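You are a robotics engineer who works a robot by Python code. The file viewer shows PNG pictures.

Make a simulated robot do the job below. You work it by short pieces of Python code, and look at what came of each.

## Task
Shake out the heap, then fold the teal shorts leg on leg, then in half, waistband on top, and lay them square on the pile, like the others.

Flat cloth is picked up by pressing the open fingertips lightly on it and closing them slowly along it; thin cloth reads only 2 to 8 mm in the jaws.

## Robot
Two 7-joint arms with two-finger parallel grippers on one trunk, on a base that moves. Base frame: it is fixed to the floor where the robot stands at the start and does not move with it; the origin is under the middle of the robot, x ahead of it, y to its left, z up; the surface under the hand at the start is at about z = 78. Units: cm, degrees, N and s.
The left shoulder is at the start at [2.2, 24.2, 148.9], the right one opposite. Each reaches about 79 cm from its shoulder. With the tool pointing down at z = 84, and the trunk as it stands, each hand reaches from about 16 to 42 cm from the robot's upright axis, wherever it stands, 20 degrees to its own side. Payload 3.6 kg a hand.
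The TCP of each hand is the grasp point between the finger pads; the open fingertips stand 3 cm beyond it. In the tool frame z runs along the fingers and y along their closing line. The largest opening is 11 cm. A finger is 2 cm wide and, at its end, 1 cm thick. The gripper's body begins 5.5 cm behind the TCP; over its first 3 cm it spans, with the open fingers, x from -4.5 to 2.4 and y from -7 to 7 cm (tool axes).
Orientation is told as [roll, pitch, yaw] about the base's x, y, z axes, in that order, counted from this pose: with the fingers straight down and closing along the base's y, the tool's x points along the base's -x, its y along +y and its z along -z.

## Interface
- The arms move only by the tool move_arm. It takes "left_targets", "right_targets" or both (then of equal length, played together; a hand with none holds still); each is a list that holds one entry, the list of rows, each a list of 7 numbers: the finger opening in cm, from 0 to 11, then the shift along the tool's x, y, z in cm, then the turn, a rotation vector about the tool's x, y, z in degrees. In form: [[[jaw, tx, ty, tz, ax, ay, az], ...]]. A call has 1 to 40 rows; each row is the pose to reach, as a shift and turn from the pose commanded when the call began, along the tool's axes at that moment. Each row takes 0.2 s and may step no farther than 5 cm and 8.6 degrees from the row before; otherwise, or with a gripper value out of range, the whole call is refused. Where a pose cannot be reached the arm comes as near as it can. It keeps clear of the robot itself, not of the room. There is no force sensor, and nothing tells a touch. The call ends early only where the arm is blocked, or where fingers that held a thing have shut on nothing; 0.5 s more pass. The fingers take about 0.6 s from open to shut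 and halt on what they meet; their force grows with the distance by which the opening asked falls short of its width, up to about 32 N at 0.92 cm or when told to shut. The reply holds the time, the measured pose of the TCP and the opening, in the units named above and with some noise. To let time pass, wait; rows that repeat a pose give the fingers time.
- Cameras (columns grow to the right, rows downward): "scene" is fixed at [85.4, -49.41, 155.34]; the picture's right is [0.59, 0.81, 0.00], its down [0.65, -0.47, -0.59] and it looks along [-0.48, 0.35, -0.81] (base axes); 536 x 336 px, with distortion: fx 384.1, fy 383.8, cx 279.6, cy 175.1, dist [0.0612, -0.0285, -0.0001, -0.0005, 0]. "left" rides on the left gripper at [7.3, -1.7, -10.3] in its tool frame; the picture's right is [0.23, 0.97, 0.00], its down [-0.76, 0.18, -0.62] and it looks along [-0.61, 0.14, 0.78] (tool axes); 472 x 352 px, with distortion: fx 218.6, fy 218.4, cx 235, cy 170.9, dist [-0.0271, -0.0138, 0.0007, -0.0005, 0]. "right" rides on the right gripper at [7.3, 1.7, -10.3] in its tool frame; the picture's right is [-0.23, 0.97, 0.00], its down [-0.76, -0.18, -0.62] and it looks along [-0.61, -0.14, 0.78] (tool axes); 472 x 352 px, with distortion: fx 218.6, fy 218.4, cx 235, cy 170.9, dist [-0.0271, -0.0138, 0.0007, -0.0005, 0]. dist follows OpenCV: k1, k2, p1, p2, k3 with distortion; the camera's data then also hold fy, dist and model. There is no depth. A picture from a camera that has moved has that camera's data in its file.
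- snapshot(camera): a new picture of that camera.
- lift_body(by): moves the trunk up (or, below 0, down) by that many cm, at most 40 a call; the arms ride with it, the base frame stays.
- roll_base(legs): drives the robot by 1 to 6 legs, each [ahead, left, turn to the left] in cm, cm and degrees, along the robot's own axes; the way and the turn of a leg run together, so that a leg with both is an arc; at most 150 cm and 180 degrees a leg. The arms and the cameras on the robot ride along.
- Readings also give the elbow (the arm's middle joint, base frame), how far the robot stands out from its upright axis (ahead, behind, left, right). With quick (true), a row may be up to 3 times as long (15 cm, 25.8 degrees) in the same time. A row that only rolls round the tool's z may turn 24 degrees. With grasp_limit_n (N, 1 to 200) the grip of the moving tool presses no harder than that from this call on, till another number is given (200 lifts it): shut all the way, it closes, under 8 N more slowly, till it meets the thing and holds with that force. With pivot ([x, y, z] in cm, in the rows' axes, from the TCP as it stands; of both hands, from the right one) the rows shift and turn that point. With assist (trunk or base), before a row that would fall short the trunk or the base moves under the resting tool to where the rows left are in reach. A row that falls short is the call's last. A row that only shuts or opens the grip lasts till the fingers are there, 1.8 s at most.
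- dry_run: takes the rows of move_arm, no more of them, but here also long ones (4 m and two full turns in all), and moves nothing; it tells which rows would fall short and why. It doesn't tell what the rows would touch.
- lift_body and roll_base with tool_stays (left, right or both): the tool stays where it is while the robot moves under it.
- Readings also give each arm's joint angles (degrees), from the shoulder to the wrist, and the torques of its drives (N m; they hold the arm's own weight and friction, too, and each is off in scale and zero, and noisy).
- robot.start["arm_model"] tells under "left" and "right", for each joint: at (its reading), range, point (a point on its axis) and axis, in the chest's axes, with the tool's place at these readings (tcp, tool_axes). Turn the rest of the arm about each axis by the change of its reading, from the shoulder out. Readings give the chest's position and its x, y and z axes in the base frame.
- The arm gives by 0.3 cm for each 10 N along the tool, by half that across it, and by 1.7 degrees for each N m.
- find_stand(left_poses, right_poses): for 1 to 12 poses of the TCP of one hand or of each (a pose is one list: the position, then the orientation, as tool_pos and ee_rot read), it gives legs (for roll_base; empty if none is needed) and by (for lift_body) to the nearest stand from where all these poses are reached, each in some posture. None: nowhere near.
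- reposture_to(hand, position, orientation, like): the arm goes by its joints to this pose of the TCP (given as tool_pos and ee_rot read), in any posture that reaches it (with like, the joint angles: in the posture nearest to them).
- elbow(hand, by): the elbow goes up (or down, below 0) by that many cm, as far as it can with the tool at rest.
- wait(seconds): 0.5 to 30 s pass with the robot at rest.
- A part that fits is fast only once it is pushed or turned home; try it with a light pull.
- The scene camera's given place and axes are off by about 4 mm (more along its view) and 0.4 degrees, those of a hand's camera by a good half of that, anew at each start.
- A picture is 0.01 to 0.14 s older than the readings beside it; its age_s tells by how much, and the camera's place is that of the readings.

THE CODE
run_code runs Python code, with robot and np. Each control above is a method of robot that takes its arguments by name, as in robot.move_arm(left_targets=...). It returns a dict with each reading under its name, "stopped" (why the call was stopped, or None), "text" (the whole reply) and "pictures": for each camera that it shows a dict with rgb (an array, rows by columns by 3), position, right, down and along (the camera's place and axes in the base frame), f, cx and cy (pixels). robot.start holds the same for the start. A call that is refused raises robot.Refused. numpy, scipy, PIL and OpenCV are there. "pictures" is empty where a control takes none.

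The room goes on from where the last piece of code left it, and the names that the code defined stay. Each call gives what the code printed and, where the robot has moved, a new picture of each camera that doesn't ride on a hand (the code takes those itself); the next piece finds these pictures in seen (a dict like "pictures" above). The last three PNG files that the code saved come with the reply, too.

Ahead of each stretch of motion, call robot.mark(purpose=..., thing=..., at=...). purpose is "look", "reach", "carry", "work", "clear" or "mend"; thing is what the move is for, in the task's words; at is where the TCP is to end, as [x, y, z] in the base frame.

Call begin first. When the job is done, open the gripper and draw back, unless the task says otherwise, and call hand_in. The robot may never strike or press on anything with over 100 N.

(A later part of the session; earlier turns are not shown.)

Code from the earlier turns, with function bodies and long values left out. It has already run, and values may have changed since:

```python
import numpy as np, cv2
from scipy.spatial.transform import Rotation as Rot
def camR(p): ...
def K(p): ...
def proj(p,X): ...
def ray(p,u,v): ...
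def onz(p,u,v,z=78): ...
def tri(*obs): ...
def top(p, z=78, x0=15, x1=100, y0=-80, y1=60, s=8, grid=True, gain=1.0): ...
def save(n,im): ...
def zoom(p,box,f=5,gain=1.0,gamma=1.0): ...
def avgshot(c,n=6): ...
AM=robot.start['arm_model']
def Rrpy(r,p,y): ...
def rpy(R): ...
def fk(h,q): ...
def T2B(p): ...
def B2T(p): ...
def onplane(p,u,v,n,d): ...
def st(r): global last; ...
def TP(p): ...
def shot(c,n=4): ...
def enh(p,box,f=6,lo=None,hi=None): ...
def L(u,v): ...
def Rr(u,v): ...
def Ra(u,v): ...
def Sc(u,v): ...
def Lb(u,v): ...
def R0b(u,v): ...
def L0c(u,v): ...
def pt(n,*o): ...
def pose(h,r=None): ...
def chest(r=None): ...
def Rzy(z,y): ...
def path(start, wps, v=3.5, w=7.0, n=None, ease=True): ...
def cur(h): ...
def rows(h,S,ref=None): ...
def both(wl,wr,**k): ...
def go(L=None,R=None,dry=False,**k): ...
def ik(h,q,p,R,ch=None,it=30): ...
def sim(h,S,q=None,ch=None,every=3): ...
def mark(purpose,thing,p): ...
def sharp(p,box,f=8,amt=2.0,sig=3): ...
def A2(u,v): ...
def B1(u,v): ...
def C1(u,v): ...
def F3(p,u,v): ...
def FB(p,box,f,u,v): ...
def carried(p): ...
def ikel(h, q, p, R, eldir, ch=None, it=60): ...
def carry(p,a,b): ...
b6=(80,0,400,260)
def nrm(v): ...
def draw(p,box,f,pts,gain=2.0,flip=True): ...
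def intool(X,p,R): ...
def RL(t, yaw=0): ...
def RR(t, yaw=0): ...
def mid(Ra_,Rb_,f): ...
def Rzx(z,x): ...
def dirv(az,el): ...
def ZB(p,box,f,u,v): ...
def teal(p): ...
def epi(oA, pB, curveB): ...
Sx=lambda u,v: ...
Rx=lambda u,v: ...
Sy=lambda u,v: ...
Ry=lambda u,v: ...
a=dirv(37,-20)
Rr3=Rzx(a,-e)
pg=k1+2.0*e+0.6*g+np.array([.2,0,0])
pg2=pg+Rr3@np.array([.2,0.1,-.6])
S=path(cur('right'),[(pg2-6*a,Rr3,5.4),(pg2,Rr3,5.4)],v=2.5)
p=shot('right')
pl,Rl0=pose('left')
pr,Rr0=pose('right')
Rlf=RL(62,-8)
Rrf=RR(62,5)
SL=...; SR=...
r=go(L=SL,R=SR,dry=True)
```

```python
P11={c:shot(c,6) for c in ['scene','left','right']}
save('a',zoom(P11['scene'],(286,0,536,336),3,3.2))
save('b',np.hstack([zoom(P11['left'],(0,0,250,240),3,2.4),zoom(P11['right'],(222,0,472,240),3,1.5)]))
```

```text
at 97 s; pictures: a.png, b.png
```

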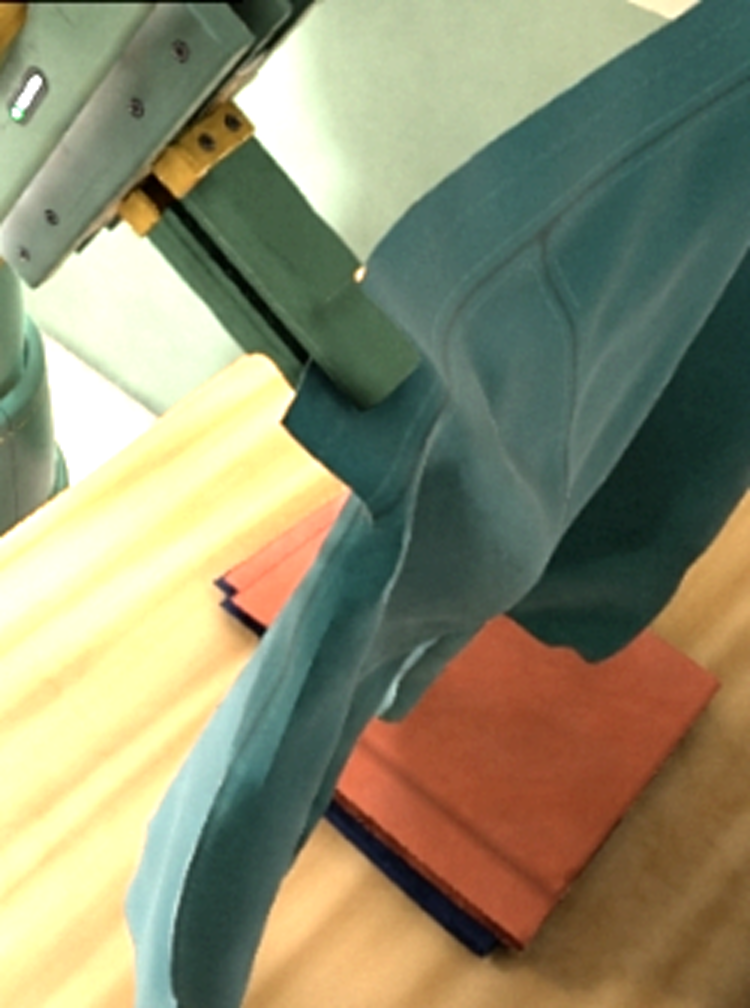

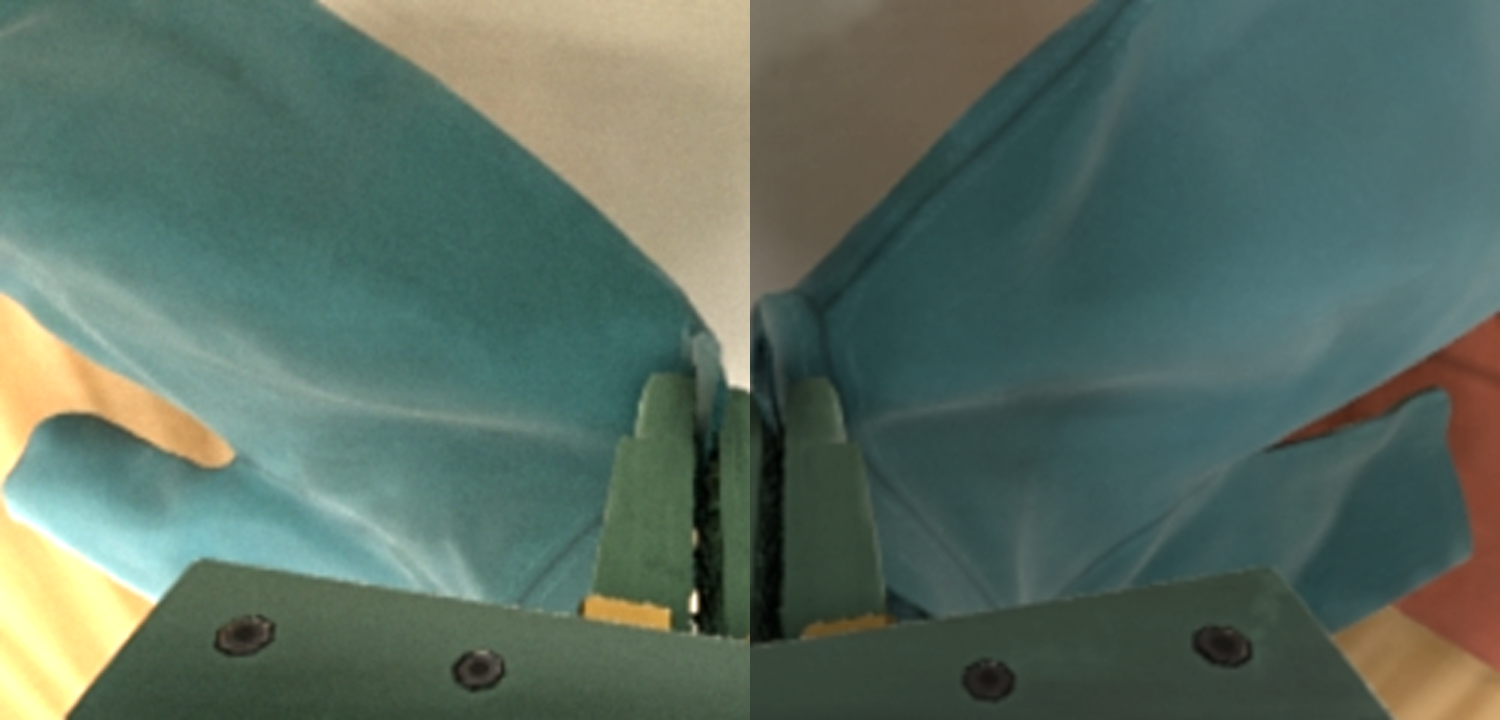

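```python
def onx(p,u,v,x): return np.round(onplane(p,u,v,np.array([1.,0,0]),x),1)
Sa=lambda u,v:ZB(P11['scene'],(286,0,536,336),3,u,v)
for nme,uv in [('seam top',(545,235)),('seam mid',(575,340)),('seam low',(565,520)),('arch',(365,270)),('groove',(445,330)),('edge far',(705,0)),('corner',(285,420)),('corner2',(372,518)),('L hem',(592,660)),('R inner',(385,720)),('R leg',(130,910))]:
    print(nme,[onx(*Sa(*uv),x) for x in (67,70,73)])
La=lambda u,v:ZB(P11['left'],(0,0,250,240),3,u,v)
Ra2=lambda u,v:ZB(P11['right'],(222,0,472,240),3,u-750,v)
pt('crotch',La(235,457),Ra2(1262,452))
pt('Lhem inner',Ra2(1445,392),Sa(385,720))
pt('Lhem outer',Ra2(1472,555),Sa(592,660))
for uv in [(1445,392),(1472,555)]: print([np.round(onz(*Ra2(*uv),z),1) for z in (86,90,94)])
for uv in [(60,415),(5,500)]: print([np.round(onz(*La(*uv),z),1) for z in (86,90,94)])
```

```text
seam top [array([ 67. , -16.6, 124.4]), array([ 70. , -26.7, 131.8]), array([ 73. , -36.7, 139.3])]
seam mid [array([ 67. ,  -3.1, 109.6]), array([ 70. , -16.4, 120.6]), array([ 73. , -29.8, 131.6])]
seam low [array([67. , 31.4, 61.9]), array([70. ,  9.8, 84.4]), array([ 73. , -11.9, 106.9])]
arch [array([ 67. , -31.3, 131.3]), array([ 70. , -37.9, 137.1]), array([ 73. , -44.4, 142.9])]
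groove [array([ 67. , -22.6, 123.1]), array([ 70. , -31.3, 130.9]), array([ 73. , -39.9, 138.6])]
edge far [array([ 67. , -12.1, 132.4]), array([ 70. , -23.3, 137.9]), array([ 73. , -34.4, 143.5])]
corner [array([ 67. , -33.3, 126. ]), array([ 70. , -39.4, 133. ]), array([ 73. , -45.4, 140.1])]
corner2 [array([ 67. , -21.2, 109.5]), array([ 70. , -30.1, 120.5]), array([ 73. , -39.1, 131.6])]
L hem [array([  67. ,  380.9, -374.9]), array([  70. ,  275.1, -247.3]), array([  73. ,  169.3, -119.6])]
R inner [array([67. ,  7.5, 49.8]), array([70. , -8.3, 75.2]), array([ 73. , -24.2, 100.6])]
R leg [array([ 67. , -33.4,  75.5]), array([ 70. , -39.5,  94.7]), array([ 73. , -45.5, 113.9])]
crotch [ 71.5 -21.3 107.6] [0.33 0.33]
Lhem inner [ 71.4 -15.4  86.7] [0.08 0.08]
Lhem outer [75.8 60.4  8.7] [2.06 2.06]
[array([ 71.5, -15. ,  86. ]), array([ 70.5, -17.3,  90. ]), array([ 69.5, -19.7,  94. ])]
[array([65.3, -4.2, 86. ]), array([64.7, -7.4, 90. ]), array([ 64.2, -10.6,  94. ])]
[array([ 70.3, -28.8,  86. ]), array([ 69.4, -26.3,  90. ]), array([ 68.6, -23.8,  94. ])]
[array([ 64.8, -32.7,  86. ]), array([ 64.4, -29.8,  90. ]), array([ 63.9, -27. ,  94. ])]
at 97 s; pictures: none, as the robot has not moved
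```

```python
mark('carry','teal shorts to the free part of the table',pose('right')[0])
r=robot.elbow(hand='right',by=-22);st(r)
```

```text
stopped None t 99.5
left T [ 68.   -4.9 134.1] rpyT [ 62.2   0.3 -98.1] open 0.32 q [46.7, 8.1, -50.4, 105.6, 28.8, -100.9, -12.6] elbT [ 39.9  19.7 128.7]
right T [ 67.8 -37.  134. ] rpyT [-62.4   0.1  94.9] open 0.29 q [23.6, 32.7, -7.5, 117.8, 48.9, -84.4, -47.7] elbT [ 29.4 -47.3 125.7]
baseT [13.7 -6.6] -0.1 chest [14.89, -5.05, 148.87] out [58.0, 31.0, 33.0, 48.0]
at 100 s; pictures: scene
```

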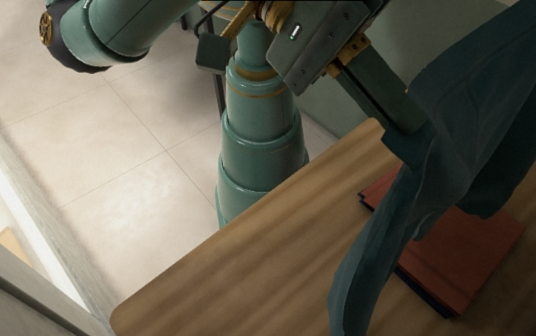

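```python
def Rz_(d): return Rot.from_euler('z',d,degrees=True).as_matrix()
def chs(x,y,hd,z): return np.array([x,y,z],float)+Rz_(hd)@[.5,0,0],Rz_(hd)
def ride(P_,a,b):
    (ca,Ca),(cb,Cb)=a,b;M=Cb@Ca.T
    return (cb+M@(np.asarray(P_[0])-ca),M@P_[1],P_[2])
def simq(h,S,q,ch):
    els=[];errs=[];qs=[]
    for p,R,j in S:
        q,e,el=ik(h,q,p,R,ch);els.append(el);errs.append(e);qs.append(q)
    els=np.array(els);qs=np.array(qs);rg=np.array(AM[h]['range'])
    print(f'  {h}: end {np.round(S[-1][0])} q {np.round(q)} err {max(errs):.1f} margin {np.min(np.minimum(qs-rg[:,0],rg[:,1]-qs)):.0f} |q6|min {np.abs(qs[:,5]).min():.0f} elbow y {els[:,1].min():.0f}..{els[:,1].max():.0f} zmin {els[:,2].min():.0f} end {np.round(els[-1])}')
    return q
def run(steps):
    Q={h:np.array(last[h+'_joint angles']) for h in ['left','right']};Pz={h:cur(h) for h in Q};ch=chest()
    for s_ in steps:
        if s_[0]=='base':
            c2=chs(*s_[1]);Pz={h:ride(Pz[h],ch,c2) for h in Q};ch=c2;print('base',s_[1],[np.round(Pz[h][0]) for h in Q])
        elif s_[0]=='stay':
            c2=chs(*s_[1]);print('stay',s_[1])
            for h in Q:
                S=[]
                for f in np.linspace(0,1,9)[1:]:
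                    cm=(ch[0]*(1-f)+c2[0]*f,mid(ch[1],c2[1],f));S.append(ride(Pz[h],cm,c2))
                Q[h]=simq(h,S,Q[h],c2)
            ch=c2
        elif s_[0]=='q':
            Q[s_[1]]=np.array(s_[2],float);x,R,_,_=fk(s_[1],Q[s_[1]]);Pz[s_[1]]=(ch[0]+ch[1]@x,ch[1]@R,0)
        else:
            print('move')
            for h,w in zip(['left','right'],s_[1:]):
                if w: S=path(Pz[h],w);Q[h]=simq(h,S,Q[h],ch);Pz[h]=S[-1]
    return Q,Pz,ch
def H(x,z,t,c=-40,d=16.1,yl=-8,yr=5): return [((x,c+d,z),RL(t,yl),0)],[((x,c-d,z),RR(t,yr),0)]
_=run([('base',(19,-20,-10,149)),('m',*H(74,135,62)),('m',*H(88,130,65)),('m',*H(60,102,55)),('base',(-1,-20,-10,135)),('m',*H(36.5,80,62))])
```

```text
base (19, -20, -10, 149) [array([ 73., -28., 135.]), array([ 67., -59., 135.])]
move
  left: end [ 74. -24. 135.] q [  45.    8.  -46.  106.   27. -110.   -7.] err 0.0 margin 31 |q6|min 104 elbow y 1..1 zmin 128 end [ 49.   1. 128.]
  right: end [ 74. -56. 135.] q [ 36.  29. -15. 101.  55. -77. -61.] err 0.0 margin 29 |q6|min 77 elbow y -63..-61 zmin 126 end [ 33. -61. 128.]
move
  left: end [ 88. -24. 130.] q [ 58.   8. -55.  69.  17. -70. -14.] err 0.0 margin 31 |q6|min 70 elbow y 1..2 zmin 129 end [ 53.   1. 134.]
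  right: end [ 88. -56. 130.] q [ 55.  15. -23.  53.  49. -45. -88.] err 0.0 margin 38 |q6|min 45 elbow y -61..-56 zmin 129 end [ 42. -56. 134.]
move
  left: end [ 60. -24. 102.] q [ 17.  12. -69.  86. -12. -79.  16.] err 0.0 margin 32 |q6|min 71 elbow y 1..5 zmin 120 end [ 36.   5. 120.]
  right: end [ 60. -56. 102.] q [ -2.  29. -18.  88.  34. -27. -83.] err 0.0 margin 39 |q6|min 27 elbow y -59..-56 zmin 121 end [ 17. -58. 121.]
base (-1, -20, -10, 135) [array([ 40., -24.,  88.]), array([ 40., -56.,  88.])]
move
  left: end [ 36. -24.  80.] q [ 14.   5. -77.  62. -35. -71.  38.] err 0.0 margin 28 |q6|min 71 elbow y 2..5 zmin 105 end [ 14.   2. 105.]
  right: end [ 36. -56.  80.] q [ -0.  29. -30.  68.  30.   7. -94.] err 0.0 margin 51 |q6|min 0 elbow y -58..-58 zmin 107 end [ -3. -58. 107.]
at 100 s; pictures: none, as the robot has not moved
```

```python
q,e_,el=ikel('right',last['right_joint angles'],*pose('right'),(0,0,-1));print(np.round(q),e_,el)
_=run([('q','right',q),('base',(18,-21,-4,149)),('m',*H(74,135,62)),('m',*H(88,130,65)),('m',*H(60,102,55)),('base',(-1,-21,-4,135)),('m',*H(36.5,80,62))])
```

```text
[ 25.   5.  11. 118.  45. -98. -71.] 0.00429451288544881 [ 31.65356458 -34.15997829 121.79370184]
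base (18, -21, -4, 149) [array([ 72., -23., 135.]), array([ 70., -55., 135.])]
move
  left: end [ 74. -24. 135.] q [  49.    4.  -50.  100.   27. -103.  -10.] err 0.0 margin 27 |q6|min 102 elbow y 1..2 zmin 129 end [ 47.   1. 130.]
  right: end [ 74. -56. 135.] q [ 31.   8.  11. 106.  49. -94. -76.] err 0.0 margin 29 |q6|min 94 elbow y -51..-50 zmin 123 end [ 37. -51. 124.]
move
  left: end [ 88. -24. 130.] q [ 63.   0. -58.  56.  16. -60. -18.] err 0.0 margin 23 |q6|min 60 elbow y -1..2 zmin 130 end [ 50.  -1. 136.]
  right: end [ 88. -56. 130.] q [ 49.   8.   4.  61.  38. -56. -97.] err 0.0 margin 31 |q6|min 56 elbow y -52..-51 zmin 125 end [ 43. -52. 131.]
move
  left: end [ 60. -24. 102.] q [ 20.   9. -71.  82. -12. -73.  11.] err 0.0 margin 24 |q6|min 62 elbow y -1..4 zmin 120 end [ 34.   4. 120.]
  right: end [ 60. -56. 102.] q [  -8.   11.    7.   92.   46.  -38. -110.] err 0.0 margin 31 |q6|min 38 elbow y -52..-51 zmin 118 end [ 17. -51. 118.]
base (-1, -21, -4, 135) [array([ 41., -24.,  88.]), array([ 41., -56.,  88.])]
move
  left: end [ 36. -24.  80.] q [ 16.   3. -78.  60. -37. -66.  35.] err 0.0 margin 26 |q6|min 66 elbow y 1..4 zmin 105 end [ 12.   1. 105.]
  right: end [ 36. -56.  80.] q [  -6.   33.  -29.   73.   69.   12. -130.] err 0.0 margin 35 |q6|min 1 elbow y -61..-52 zmin 105 end [ -2. -61. 108.]
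at 100 s; pictures: none, as the robot has not moved
```

```python
_=run([('q','right',q),('base',(18,-21,-4,149)),('stay',(18,-21,-4,126)),('m',*H(74,135,62)),('m',*H(88,130,68)),('m',*H(62,104,55)),('stay',(0,-21,-4,126)),('m',*H(36.5,80,55))])
print()
_=run([('q','right',q),('base',(18,-21,-4,149)),('stay',(18,-21,-4,124)),('m',*H(74,135,66)),('m',*H(88,130,70)),('m',*H(66,106,55)),('base',(10,-21,-4,124)),('m',*H(52,92,50)),('base',(0,-21,-4,124)),('m',*H(36.5,80,52))])
```

```text
base (18, -21, -4, 149) [array([ 72., -23., 135.]), array([ 70., -55., 135.])]
stay (18, -21, -4, 126)
  left: end [ 72. -23. 135.] q [  71.   -9.  -29.   97.   52. -134.  -14.] err 0.0 margin 14 |q6|min 106 elbow y -6..2 zmin 107 end [ 51.  -6. 119.]
  right: end [ 70. -55. 135.] q [  65.    1.   14.  109.   64. -148.  -44.] err 0.0 margin 16 |q6|min 105 elbow y -50..-48 zmin 100 end [ 48. -48. 116.]
move
  left: end [ 74. -24. 135.] q [  74.  -10.  -31.   90.   48. -131.  -12.] err 0.0 margin 13 |q6|min 131 elbow y -6..-6 zmin 119 end [ 52.  -6. 120.]
  right: end [ 74. -56. 135.] q [  68.    6.   12.   97.   62. -134.  -54.] err 0.0 margin 21 |q6|min 134 elbow y -51..-49 zmin 116 end [ 48. -51. 117.]
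move
  left: end [ 88. -24. 130.] q [ 81.  -4. -44.  58.  33. -80. -28.] err 0.0 margin 14 |q6|min 80 elbow y -5..-3 zmin 120 end [ 53.  -3. 123.]
  right: end [ 88. -56. 130.] q [ 71.  10.   1.  63.  43. -81. -80.] err 0.0 margin 30 |q6|min 81 elbow y -53..-52 zmin 117 end [ 48. -53. 119.]
move
  left: end [ 62. -24. 104.] q [  31.    5.  -56.  117.   24. -118.   -1.] err 0.0 margin 20 |q6|min 83 elbow y -3..2 zmin 100 end [ 40.   2. 100.]
  right: end [ 62. -56. 104.] q [   8.    9.   16.  127.   56. -100.  -73.] err 0.0 margin 17 |q6|min 83 elbow y -53..-51 zmin 96 end [ 25. -51.  96.]
stay (0, -21, -4, 126)
  left: end [ 62. -24. 104.] q [ 53.   5. -55.  78.  27. -84. -14.] err 0.0 margin 28 |q6|min 84 elbow y 1..3 zmin 101 end [ 30.   1. 109.]
  right: end [ 62. -56. 104.] q [ 36.   9.   6.  84.  42. -80. -83.] err 0.0 margin 22 |q6|min 80 elbow y -52..-51 zmin 96 end [ 21. -52. 103.]
move
  left: end [ 36. -24.  80.] q [ 17.  12. -76.  91. -12. -83.  17.] err 0.0 margin 28 |q6|min 83 elbow y 2..6 zmin 96 end [14.  6. 96.]
  right: end [ 36. -56.  80.] q [ -19.   10.   11.  102.   49.  -40. -111.] err 0.0 margin 32 |q6|min 40 elbow y -52..-51 zmin 95 end [ -7. -51.  96.]

base (18, -21, -4, 149) [array([ 72., -23., 135.]), array([ 70., -55., 135.])]
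stay (18, -21, -4, 124)
  left: end [ 72. -23. 135.] q [  74.  -11.  -27.   95.   53. -135.  -14.] err 0.0 margin 12 |q6|min 106 elbow y -6..2 zmin 105 end [ 52.  -6. 118.]
  right: end [ 70. -55. 135.] q [  69.   -0.   14.  107.   65. -151.  -43.] err 0.0 margin 13 |q6|min 105 elbow y -50..-48 zmin 98 end [ 49. -48. 116.]
move
  left: end [ 74. -24. 135.] q [  76.   -9.  -32.   91.   46. -128.  -13.] err 0.0 margin 13 |q6|min 128 elbow y -6..-6 zmin 119 end [ 52.  -6. 119.]
  right: end [ 74. -56. 135.] q [  69.    7.   11.   97.   61. -130.  -55.] err 0.0 margin 21 |q6|min 130 elbow y -52..-50 zmin 115 end [ 48. -52. 116.]
move
  left: end [ 88. -24. 130.] q [ 83.  -4. -44.  57.  33. -79. -28.] err 0.0 margin 15 |q6|min 79 elbow y -5..-3 zmin 119 end [ 53.  -3. 122.]
  right: end [ 88. -56. 130.] q [ 73.  10.   1.  62.  43. -80. -80.] err 0.0 margin 31 |q6|min 80 elbow y -53..-52 zmin 115 end [ 49. -53. 118.]
move
  left: end [ 66. -24. 106.] q [  38.    3.  -51.  112.   31. -119.   -4.] err 0.0 margin 20 |q6|min 82 elbow y -3..1 zmin 100 end [ 43.   1. 100.]
  right: end [ 66. -56. 106.] q [  19.    9.   14.  121.   57. -107.  -68.] err 0.0 margin 23 |q6|min 82 elbow y -53..-52 zmin 96 end [ 31. -52.  96.]
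base (10, -21, -4, 124) [array([ 58., -24., 106.]), array([ 58., -56., 106.])]
move
  left: end [ 52. -24.  92.] q [  27.   10.  -64.  109.   18. -106.    4.] err 0.0 margin 27 |q6|min 106 elbow y 1..5 zmin 97 end [29.  5. 97.]
  right: end [ 52. -56.  92.] q [ -2.   6.  16. 119.  49. -85. -85.] err 0.0 margin 22 |q6|min 85 elbow y -52..-49 zmin 93 end [ 12. -49.  93.]
base (0, -21, -4, 124) [array([ 42., -24.,  92.]), array([ 42., -56.,  92.])]
move
  left: end [ 36. -24.  80.] q [ 20.  13. -78.  96.  -2. -90.  16.] err 0.0 margin 34 |q6|min 90 elbow y 5..6 zmin 95 end [16.  6. 95.]
  right: end [ 36. -56.  80.] q [ -17.    4.   16.  107.   48.  -53. -109.] err 0.0 margin 25 |q6|min 53 elbow y -49..-48 zmin 93 end [ -6. -48.  94.]
at 100 s; pictures: none, as the robot has not moved
```

```python
def basepose(r=None):
    b=(r or last)['robot x, y, heading'];return B2T([b[0],b[1],0])[:2],b[2]-6.3
def leg(x,y,hd):
    b,h=basepose();d=Rz_(-h)[:2,:2]@(np.array([x,y])-b);return [float(d[0]),float(d[1]),float(hd-h)]
mark('carry','teal shorts to the free part of the table',(70,-55,134))
r=robot.elbow(hand='right',by=-5);st(r)
if B2T(r['right_elbow'])[1]>-41:
    r=robot.roll_base(legs=[leg(18,-21,-4)]);st(r)
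    r=robot.lift_body(by=-20,tool_stays='both');st(r)
```

```text
stopped None t 101.5
left T [ 68.   -4.8 134.1] rpyT [ 62.2   0.2 -98.1] open 0.32 q [46.7, 8.1, -50.4, 105.6, 28.9, -101.0, -12.6] elbT [ 39.9  19.7 128.6]
right T [ 67.9 -36.9 134.1] rpyT [-62.5   0.2  94.9] open 0.29 q [23.4, 12.9, 6.3, 117.8, 46.9, -94.6, -64.0] elbT [ 30.8 -38.1 122.1]
baseT [13.7 -6.6] -0.1 chest [14.9, -4.95, 148.83] out [58.0, 31.0, 33.0, 41.0]
stopped None t 103.9
left T [ 71.8 -22.7 134.1] rpyT [  62.2    0.2 -101.9] open 0.32 q [46.7, 8.1, -50.4, 105.6, 28.9, -101.0, -12.6] elbT [ 45.5   3.7 128.6]
right T [ 69.5 -54.6 134. ] rpyT [-62.5   0.1  91.2] open 0.29 q [23.4, 13.0, 6.3, 117.8, 47.0, -94.6, -64.0] elbT [ 32.5 -53.4 122.1]
baseT [ 17.9 -20.8] -3.3 chest [20.26, -18.75, 148.84] out [58.0, 31.0, 33.0, 41.0]
stopped None t 108.0
left T [ 71.9 -22.8 134.2] rpyT [  62.3    0.4 -102. ] open 0.32 q [67.5, -11.3, -29.3, 105.3, 50.1, -138.9, -12.5] elbT [ 51.5  -6.3 117.5]
right T [ 69.6 -54.7 134. ] rpyT [-62.5  -0.1  91.1] open 0.29 q [60.6, 12.8, 6.3, 117.7, 78.3, -146.9, -30.5] elbT [ 47.2 -54.2 114.4]
baseT [ 17.9 -20.8] -3.3 chest [22.66, -18.74, 128.88] out [58.0, 31.0, 30.0, 41.0]
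at 108 s; pictures: scene
```

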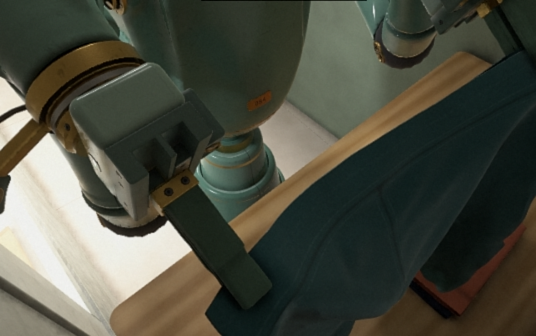

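```python
print(last['chest axes'])
def HP(x,z,t,c=-40,d=16.1,yl=-8,yr=3): return (np.array([x,c+d,z]),RL(t,yl),0),(np.array([x,c-d,z]),RR(t,yr),0)
up=HP(79,140.5,82);dn=HP(75,131.5,64);m0=HP(74,133,66);end=HP(78,134,70)
seq=[m0,up,up,dn,dn,up,up,dn,dn,up,up,dn,dn,end]
SL=[s_[0] for s_ in seq];SR=[s_[1] for s_ in seq]
simq('left',SL,last['left_joint angles'],chest());simq('right',SR,last['right_joint angles'],chest())
r=go(L=SL,R=SR,dry=True)
if 'every row' in r['text']:
    mark('work','shake out the teal shorts',end[1][0])
    go(L=SL,R=SR,quick=True)
    P12={c:shot(c,1) for c in ['left','right']}
    save('b',np.hstack([zoom(P12[c],(0,0,472,300),1.6,1.8) for c in ['left','right']]))
```

```text
[[0.9962, 0.0477, -0.0726], [-0.0478, 0.9989, 0.0002], [0.0725, 0.0032, 0.9974]]
  left: end [ 78. -24. 134.] q [  75.   -1.  -42.   94.   40. -113.  -12.] err 0.0 margin 16 |q6|min 102 elbow y -5..-1 zmin 118 end [ 54.  -2. 120.]
  right: end [ 78. -56. 134.] q [  61.   12.    6.  101.   54. -109.  -61.] err 0.0 margin 35 |q6|min 96 elbow y -54..-54 zmin 113 end [ 48. -54. 115.]
every row is in reach
stopped None t 113.5
left T [ 77.9 -23.8 134. ] rpyT [ 69.8  -0.2 -98. ] open 0.32 q [73.7, -2.7, -39.8, 93.8, 38.3, -113.4, -14.2] elbT [ 53.5  -2.3 119.9]
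right T [ 77.9 -56.1 134. ] rpyT [-70.1   0.1  93. ] open 0.29 q [61.2, 13.5, 4.8, 101.4, 55.3, -108.7, -59.4] elbT [ 47.3 -54.5 114.6]
baseT [ 17.9 -20.8] -3.3 chest [22.58, -18.75, 128.73] out [66.0, 31.0, 30.0, 42.0]
at 115 s; pictures: scene, b.png
```

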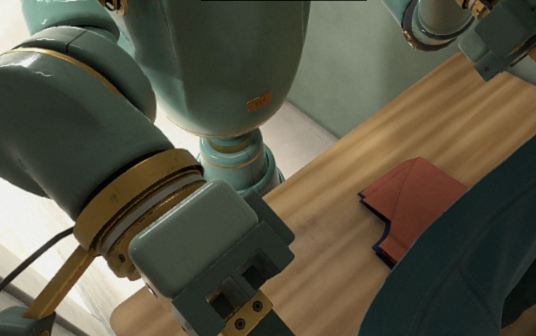

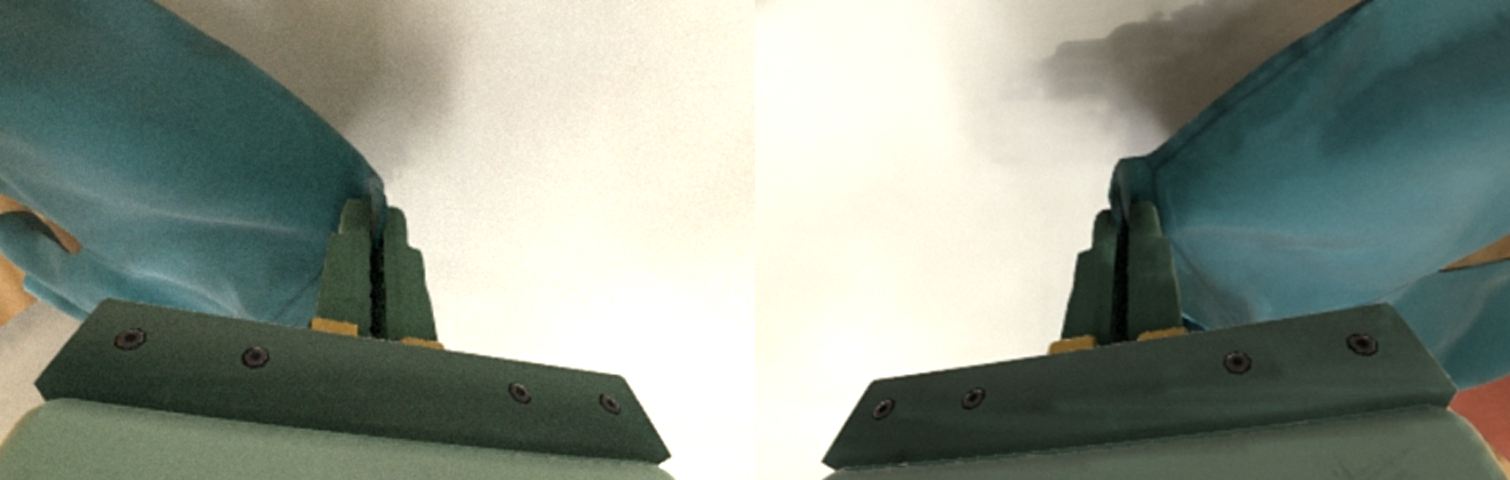

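```python
def two(ws,**k):
    return both([w[0] for w in ws],[w[1] for w in ws],**k)
SL,SR=two([HP(86,133,72),HP(89,129.5,72),HP(85.5,123.5,68),HP(75,115,62),HP(62,104,55)],v=2.2)
print(len(SL))
simq('left',SL,last['left_joint angles'],chest());simq('right',SR,last['right_joint angles'],chest())
r=go(L=SL,R=SR,dry=True)
if 'every row' in r['text']:
    mark('work','lay the teal shorts out flat',SR[-1][0])
    go(L=SL,R=SR)
    P12={c:shot(c,3) for c in ['left','right']}
    save('b',np.hstack([zoom(P12[c],(0,0,472,300),1.6,1.8) for c in ['left','right']]))
```

```text
27
  left: end [ 62. -24. 104.] q [  32.    7.  -59.  117.   20. -115.    1.] err 0.0 margin 21 |q6|min 78 elbow y -2..3 zmin 102 end [ 40.   3. 102.]
  right: end [ 62. -56. 104.] q [  3.  15.  13. 129.  52. -89. -69.] err 0.0 margin 15 |q6|min 75 elbow y -55..-54 zmin 99 end [ 23. -54.  99.]
every row is in reach
stopped None t 125.4
left T [ 62.1 -23.9 103.9] rpyT [ 55.1  -0.2 -97.9] open 0.32 q [31.1, 6.4, -59.2, 117.2, 19.1, -114.4, 0.3] elbT [ 39.5   2.9 101.5]
right T [ 62.  -56.1 104. ] rpyT [-55.1   0.1  93. ] open 0.29 q [3.1, 15.1, 13.1, 128.9, 51.7, -89.2, -69.5] elbT [ 22.6 -54.2  98.7]
baseT [ 17.9 -20.8] -3.3 chest [22.61, -18.74, 128.8] out [50.0, 31.0, 33.0, 43.0]
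at 126 s; pictures: scene, b.png
```

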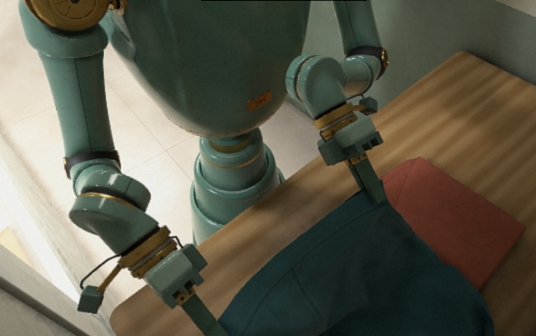

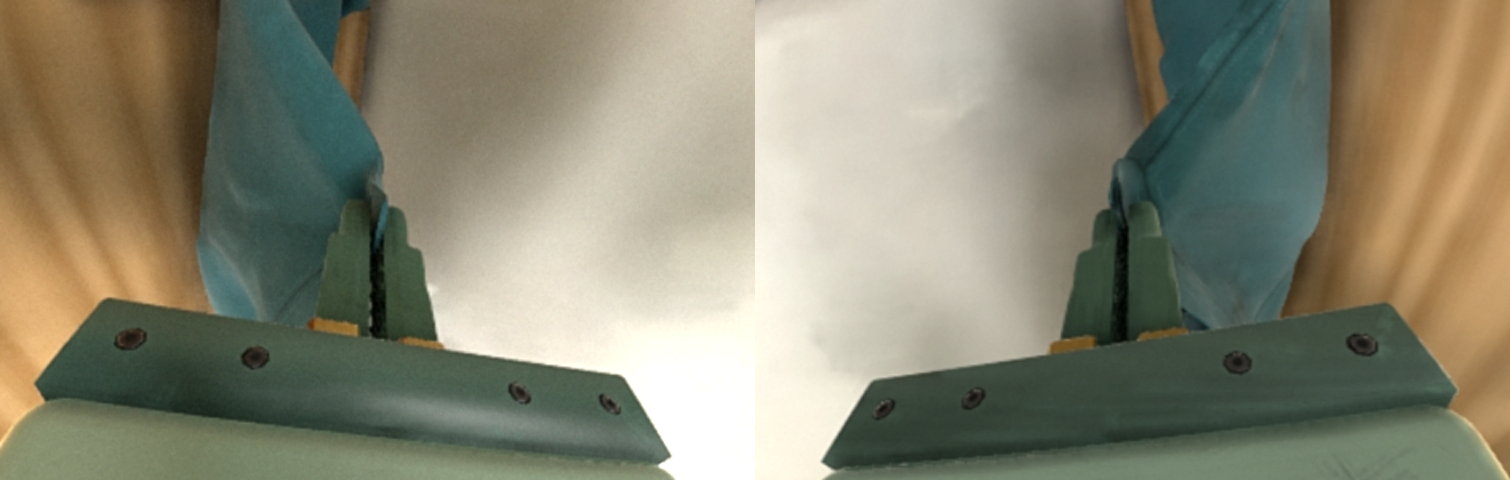

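```python
mark('work','lay the teal shorts out flat',(36,-56,80))
r=robot.roll_base(legs=[leg(0,-20.5,-4)],tool_stays='both');st(r)
SL,SR=two([HP(47,90,55,yl=-6),HP(36,80.1,60,yl=-5,yr=2)],v=2.4)
simq('left',SL,last['left_joint angles'],chest());simq('right',SR,last['right_joint angles'],chest())
r=go(L=SL,R=SR,dry=True)
if 'every row' in r['text']:
    go(L=SL,R=SR)
    P13={c:shot(c,4) for c in ['scene','left','right']}
    save('a',top(P13['scene'],x0=25,x1=100,y0=-80,y1=15,s=10,gain=2.2))
    save('b',np.hstack([zoom(P13[c],(0,0,472,300),1.6,1.5) for c in ['left','right']]))
```

```text
stopped None t 130.4
left T [ 62.  -23.8 103.9] rpyT [ 55.    0.2 -97.7] open 0.32 q [53.3, 5.2, -56.6, 80.5, 23.7, -83.7, -11.2] elbT [ 30.8   2.1 109.5]
right T [ 62. -56. 104.] rpyT [-54.9   0.   93.4] open 0.29 q [34.5, 13.3, 1.2, 87.2, 42.0, -74.9, -78.5] elbT [ 19.8 -53.4 104. ]
baseT [ -0.4 -20.8] -4.2 chest [4.68, -20.23, 128.84] out [68.0, 31.0, 32.0, 42.0]
  left: end [ 36. -24.  80.] q [ 17.   8. -79.  83. -23. -84.  28.] err 0.0 margin 28 |q6|min 84 elbow y 2..5 zmin 98 end [14.  5. 98.]
  right: end [ 36. -56.  80.] q [ -19.   19.    1.   97.   41.  -16. -107.] err 0.0 margin 36 |q6|min 16 elbow y -54..-53 zmin 98 end [ -7. -54. 100.]
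every row is in reach
stopped None t 134.8
left T [ 36.  -23.9  80.2] rpyT [ 59.9   0.  -94.9] open 0.32 q [16.7, 8.1, -78.0, 83.1, -23.7, -83.5, 26.6] elbT [13.6  4.4 98.3]
right T [ 36.  -56.1  80.2] rpyT [-60.   0.  92.] open 0.29 q [-19.3, 18.8, 1.2, 97.0, 40.3, -16.4, -105.5] elbT [ -7.2 -54.2 100.5]
baseT [ -0.4 -20.8] -4.2 chest [4.64, -20.22, 128.86] out [42.0, 31.0, 32.0, 44.0]
at 135 s; pictures: scene, a.png, b.png
```

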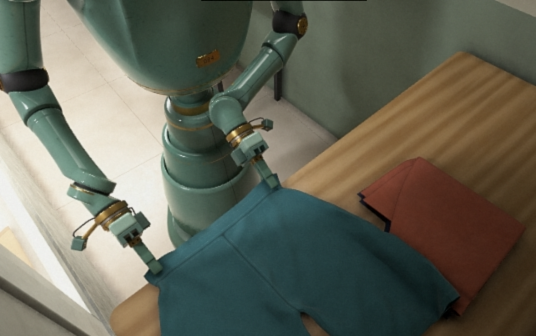

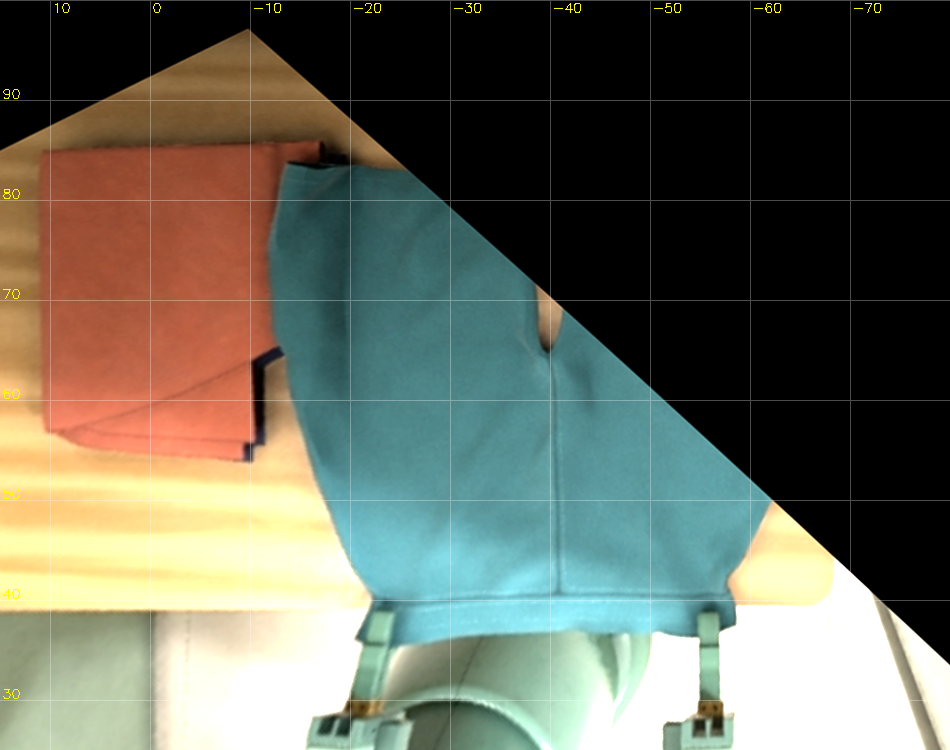

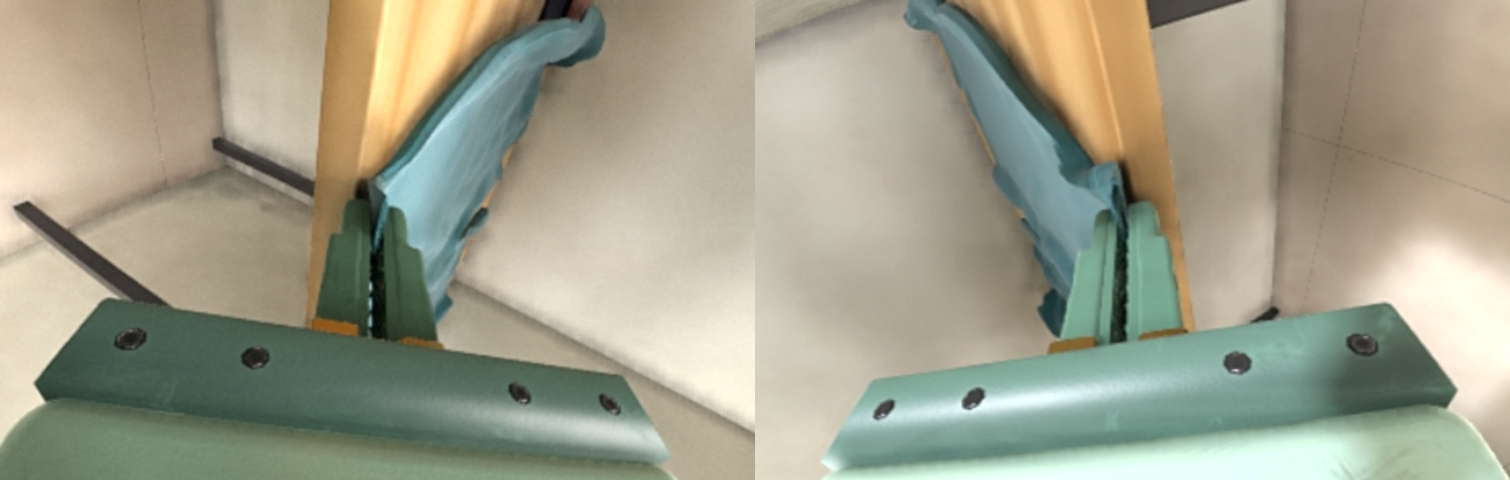

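```python
def chs(x,y,hd,z):
    bow=np.interp(z,[100,129,149],[9.5,4.15,.4]);fw=np.interp(z,[100,129,149],[6,2.9,.5])
    return np.array([x,y,z],float)+Rz_(hd)@[fw,0,0],Rz_(hd)@Rot.from_euler('y',bow,degrees=True).as_matrix()
print(np.round(chest()[0],1),np.round(chs(-.4,-20.8,-4.2,128.9)[0],1))
def roll(R,a): return R@Rz_(a)
def Rdown(yaw,tilt=0,az=0):
    return Rot.from_rotvec(np.radians(tilt)*np.array([np.sin(np.radians(az)),-np.cos(np.radians(az)),0])).as_matrix()@Rrpy(0,0,yaw)
A0=(22,-1,-65,124);A1=(22,-26,-65,124)
now=(-.4,-20.8,-4.2,124)
preL=(np.array([79,-15.5,98]),Rdown(0),6);preR=(np.array([29,-25.5,82.5]),RR(62,12),4)
bL=ride(preL,chs(*A0),chs(*now));bR=ride(preR,chs(*A0),chs(*now));print(np.round(bL[0]),np.round(bR[0]))
plan=[('m',[((30,-24,80.5),RL(60,-5),3),((34,-18,96),RL(50,-5),3),((42,-14,108),RL(42,0),5)],[((29,-55,81),RR(60,2),3),((24,-42,86),RR(62,40),4)]),
 ('base',now),
 ('m',[bL],[bR]),('base',A0),
 ('m',[((80,-15.5,83.5),Rdown(0),6)],[((36,-24,79),RR(64,12),4)]),
 ('m',[((80,-25,98),Rdown(0,10,-90),0)],[((36,-28,88),roll(RR(75,12),70),0)]),
 ('base',A1),
 ('m',[((80,-65,83),Rdown(0,15,-40),0)],[((36,-57,81),roll(RR(64,0),180),0)])]
_=run(plan)
```

```text
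[  2.4 -20.6 128.9] [  2.5 -21.  128.9]
[40. 22. 98.] [ 24. -27.  82.]
move
  left: end [ 42. -14. 108.] q [  17.   -8.  -32.  132.   30. -142.  -14.] err 0.0 margin 10 |q6|min 85 elbow y -3..9 zmin 98 end [15. -3. 99.]
  right: end [ 24. -42.  86.] q [ -30.   51.  -27.  118.   42.   -2. -110.] err 0.0 margin 26 |q6|min 0 elbow y -68..-54 zmin 101 end [ -8. -68. 110.]
base (-0.4, -20.8, -4.2, 124) [array([ 42., -14., 102.]), array([ 24., -42.,  81.])]
move
  left: end [40. 22. 98.] q [  56.  -12.   61.  111.   15. -161.   57.] err 0.3 margin 0 |q6|min 142 elbow y -10..-3 zmin 94 end [ 31.  -3. 105.]
  right: end [ 24. -27.  82.] q [  16.   48.  -71.  117.   57.  -17. -116.] err 0.0 margin 25 |q6|min 3 elbow y -69..-67 zmin 101 end [  7. -67. 101.]
base (22, -1, -65, 124) [array([ 79., -15.,  98.]), array([ 29., -26.,  82.])]
move
  left: end [ 80. -16.  84.] q [  33.   -7.   55.   96.   23. -135.   57.] err 0.0 margin 5 |q6|min 135 elbow y -19..-11 zmin 97 end [ 52. -11.  97.]
  right: end [ 36. -24.  79.] q [  18.   33.  -74.  103.   55.  -16. -118.] err 0.0 margin 29 |q6|min 16 elbow y -30..-29 zmin 97 end [ -8. -29.  97.]
move
  left: end [ 80. -25.  98.] q [  58.  -13.   58.   99.   19. -152.   64.] err 0.0 margin 10 |q6|min 137 elbow y -21..-12 zmin 98 end [ 53. -21. 107.]
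  right: end [ 36. -28.  88.] q [ 21.  39. -68. 113.  88. -15. -73.] err 0.0 margin 31 |q6|min 15 elbow y -31..-29 zmin 97 end [-10. -31.  99.]
base (22, -26, -65, 124) [array([ 80., -50.,  98.]), array([ 36., -53.,  88.])]
move
  left: end [ 80. -65.  83.] q [ 47.  -2.  26.  56.   9. -94.  73.] err 0.0 margin 10 |q6|min 94 elbow y -45..-41 zmin 101 end [ 56. -41. 102.]
  right: end [ 36. -57.  81.] q [ -2.  20. -37. 104.  68. -39.  48.] err 0.0 margin 31 |q6|min 12 elbow y -56..-44 zmin 94 end [ -6. -44.  94.]
at 135 s; pictures: none, as the robot has not moved
```

```python
now=(-.4,-20.8,-4.2,128.9);A0h=(22,-1,-65,128.9)
preL=(np.array([78,-16,105]),Rdown(0),6)
for ed in [(0.5,1,-.5),(0.5,1,0),(0.5,1,.5)]:
    qL,e_,el=ikel('left',[60,50,-40,100,80,-100,60],preL[0],preL[1],ed,ch=chs(*A0h));print(np.round(qL),e_,np.round(el))
qL,e_,el=ikel('left',[60,50,-40,100,80,-100,60],preL[0],preL[1],(.5,1,0),ch=chs(*A0h))
plan=[('m',[((30,-24,80.5),RL(60,-5),3),((34,-18,96),RL(50,-5),3),((44,-16,108),RL(45,0),5)],[((29,-56,80.5),RR(60,2),3),((28,-50,88),RR(62,2),4)]),
 ('q','left',qL),('base',A0h),('base',A0),
 ('m',[((80,-15.5,88),Rdown(0),6)],[preR]),
 ('m',[((80,-15.5,83.5),Rdown(0),6)],[((36,-24,79),RR(64,12),4)]),
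 ('m',[((80,-25,98),Rdown(0,10,-90),0)],[((36,-28,88),roll(RR(75,12),70),0)]),
 ('base',A1),
 ('m',[((80,-65,83),Rdown(0,10,-40),0)],[((36,-57,81),roll(RR(64,0),180),0)])]
_=run(plan)
```

```text
[  16.   65.   -4.  112.  122. -136.  139.] 0.001599661971816829 [ 74.  12. 117.]
[  49.   83.  -50.  112.  117. -105.  125.] 0.0022520420516313204 [ 76.  13. 126.]
[ 170.   82. -147.  121.  120.  -92.  122.] 22.510239044295034 [ 75.  14. 134.]
move
  left: end [ 44. -16. 108.] q [  21.   -6.  -35.  127.   27. -135.  -13.] err 0.0 margin 12 |q6|min 85 elbow y -2..9 zmin 98 end [ 17.  -2. 100.]
  right: end [ 28. -50.  88.] q [ -39.    7.    6.  124.   35.  -24. -106.] err 0.0 margin 20 |q6|min 9 elbow y -55..-47 zmin 101 end [-17. -47. 104.]
base (22, -1, -65, 128.9) [array([ 78., -16., 105.]), array([ 10., -40.,  88.])]
base (22, -1, -65, 124) [array([ 78., -16., 100.]), array([ 10., -40.,  83.])]
move
  left: end [ 80. -16.  88.] q [ 38.  78. -56. 101.  99. -84. 112.] err 0.0 margin 33 |q6|min 84 elbow y 11..12 zmin 117 end [ 76.  11. 117.]
  right: end [ 29. -26.  82.] q [   4.   43.  -56.  117.   70.  -27. -130.] err 0.0 margin 20 |q6|min 19 elbow y -25..-1 zmin 99 end [-15. -25.  99.]
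move
  left: end [ 80. -16.  84.] q [ 35.  73. -57.  96.  94. -79. 109.] err 0.0 margin 45 |q6|min 79 elbow y 10..11 zmin 115 end [ 76.  10. 115.]
  right: end [ 36. -24.  79.] q [   8.   29.  -60.  103.   69.  -26. -134.] err 0.0 margin 29 |q6|min 26 elbow y -25..-24 zmin 95 end [ -8. -24.  95.]
move
  left: end [ 80. -25.  98.] q [ 53.  71. -50.  99. 107. -97. 119.] err 0.0 margin 44 |q6|min 80 elbow y 7..10 zmin 115 end [ 77.   7. 117.]
  right: end [ 36. -28.  88.] q [  8.  33. -50. 113.  89. -31. -74.] err 0.0 margin 31 |q6|min 26 elbow y -25..-24 zmin 96 end [-10. -25.  97.]
base (22, -26, -65, 124) [array([ 80., -50.,  98.]), array([ 36., -53.,  88.])]
move
  left: end [ 80. -65.  83.] q [ 59.  31. -57.  49.  77. -84. 103.] err 0.0 margin 46 |q6|min 84 elbow y -36..-19 zmin 109 end [ 69. -36. 109.]
  right: end [ 36. -57.  81.] q [ -4.  17. -32. 104.  69. -44.  45.] err 0.0 margin 31 |q6|min 27 elbow y -50..-42 zmin 94 end [ -5. -42.  94.]
at 135 s; pictures: none, as the robot has not moved
```

```python
pl,Rl0=pose('left');pr,Rr0=pose('right')
oL=(pl,Rl0,2.6);oR=(pr,Rr0,2.6)
wl=[((30.5,-24,80.6),RL(60,-5),3),((33,-19,95),RL(50,-5),3),((44,-15,108),RL(42,0),5)]
wr=[((30,-56,80.6),RR(60,2),3),((28,-50,88),RR(62,2),4)]
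SL=path(oL,wl);SR=path(oR,wr,n=7);SR+=[SR[-1]]*(len(SL)-len(SR))
mark('clear','waistband of the teal shorts',SL[-1][0])
go(L=[oL]+SL,R=[oR]+SR)
P14={c:shot(c,6) for c in ['scene','left']}
save('a',top(P14['scene'],z=78.7,x0=25,x1=100,y0=-80,y1=15,s=10,gain=2.2))
save('b',top(P14['left'],z=78.7,x0=25,x1=100,y0=-80,y1=15,s=10,gain=1.6))
save('c',zoom(P14['left'],(0,0,472,300),2.5,1.5))
```

```text
stopped None t 137.8
left T [ 31.4 -21.6  87.4] rpyT [ 54.7   0.1 -95.3] open 3.02 q [10.0, 14.6, -74.5, 108.8, -13.4, -97.7, 15.7] elbT [10.5  8.2 98.1]
right T [ 28.1 -51.3  86.4] rpyT [-61.5   0.   91.9] open 3.91 q [-37.8, 9.7, 6.1, 119.8, 35.5, -20.9, -105.7] elbT [-16.1 -49.  104. ]
baseT [ -0.4 -20.8] -4.2 chest [4.59, -20.24, 128.91] out [36.0, 31.0, 35.0, 40.0]
at 138 s; pictures: scene, a.png, b.png, c.png
```

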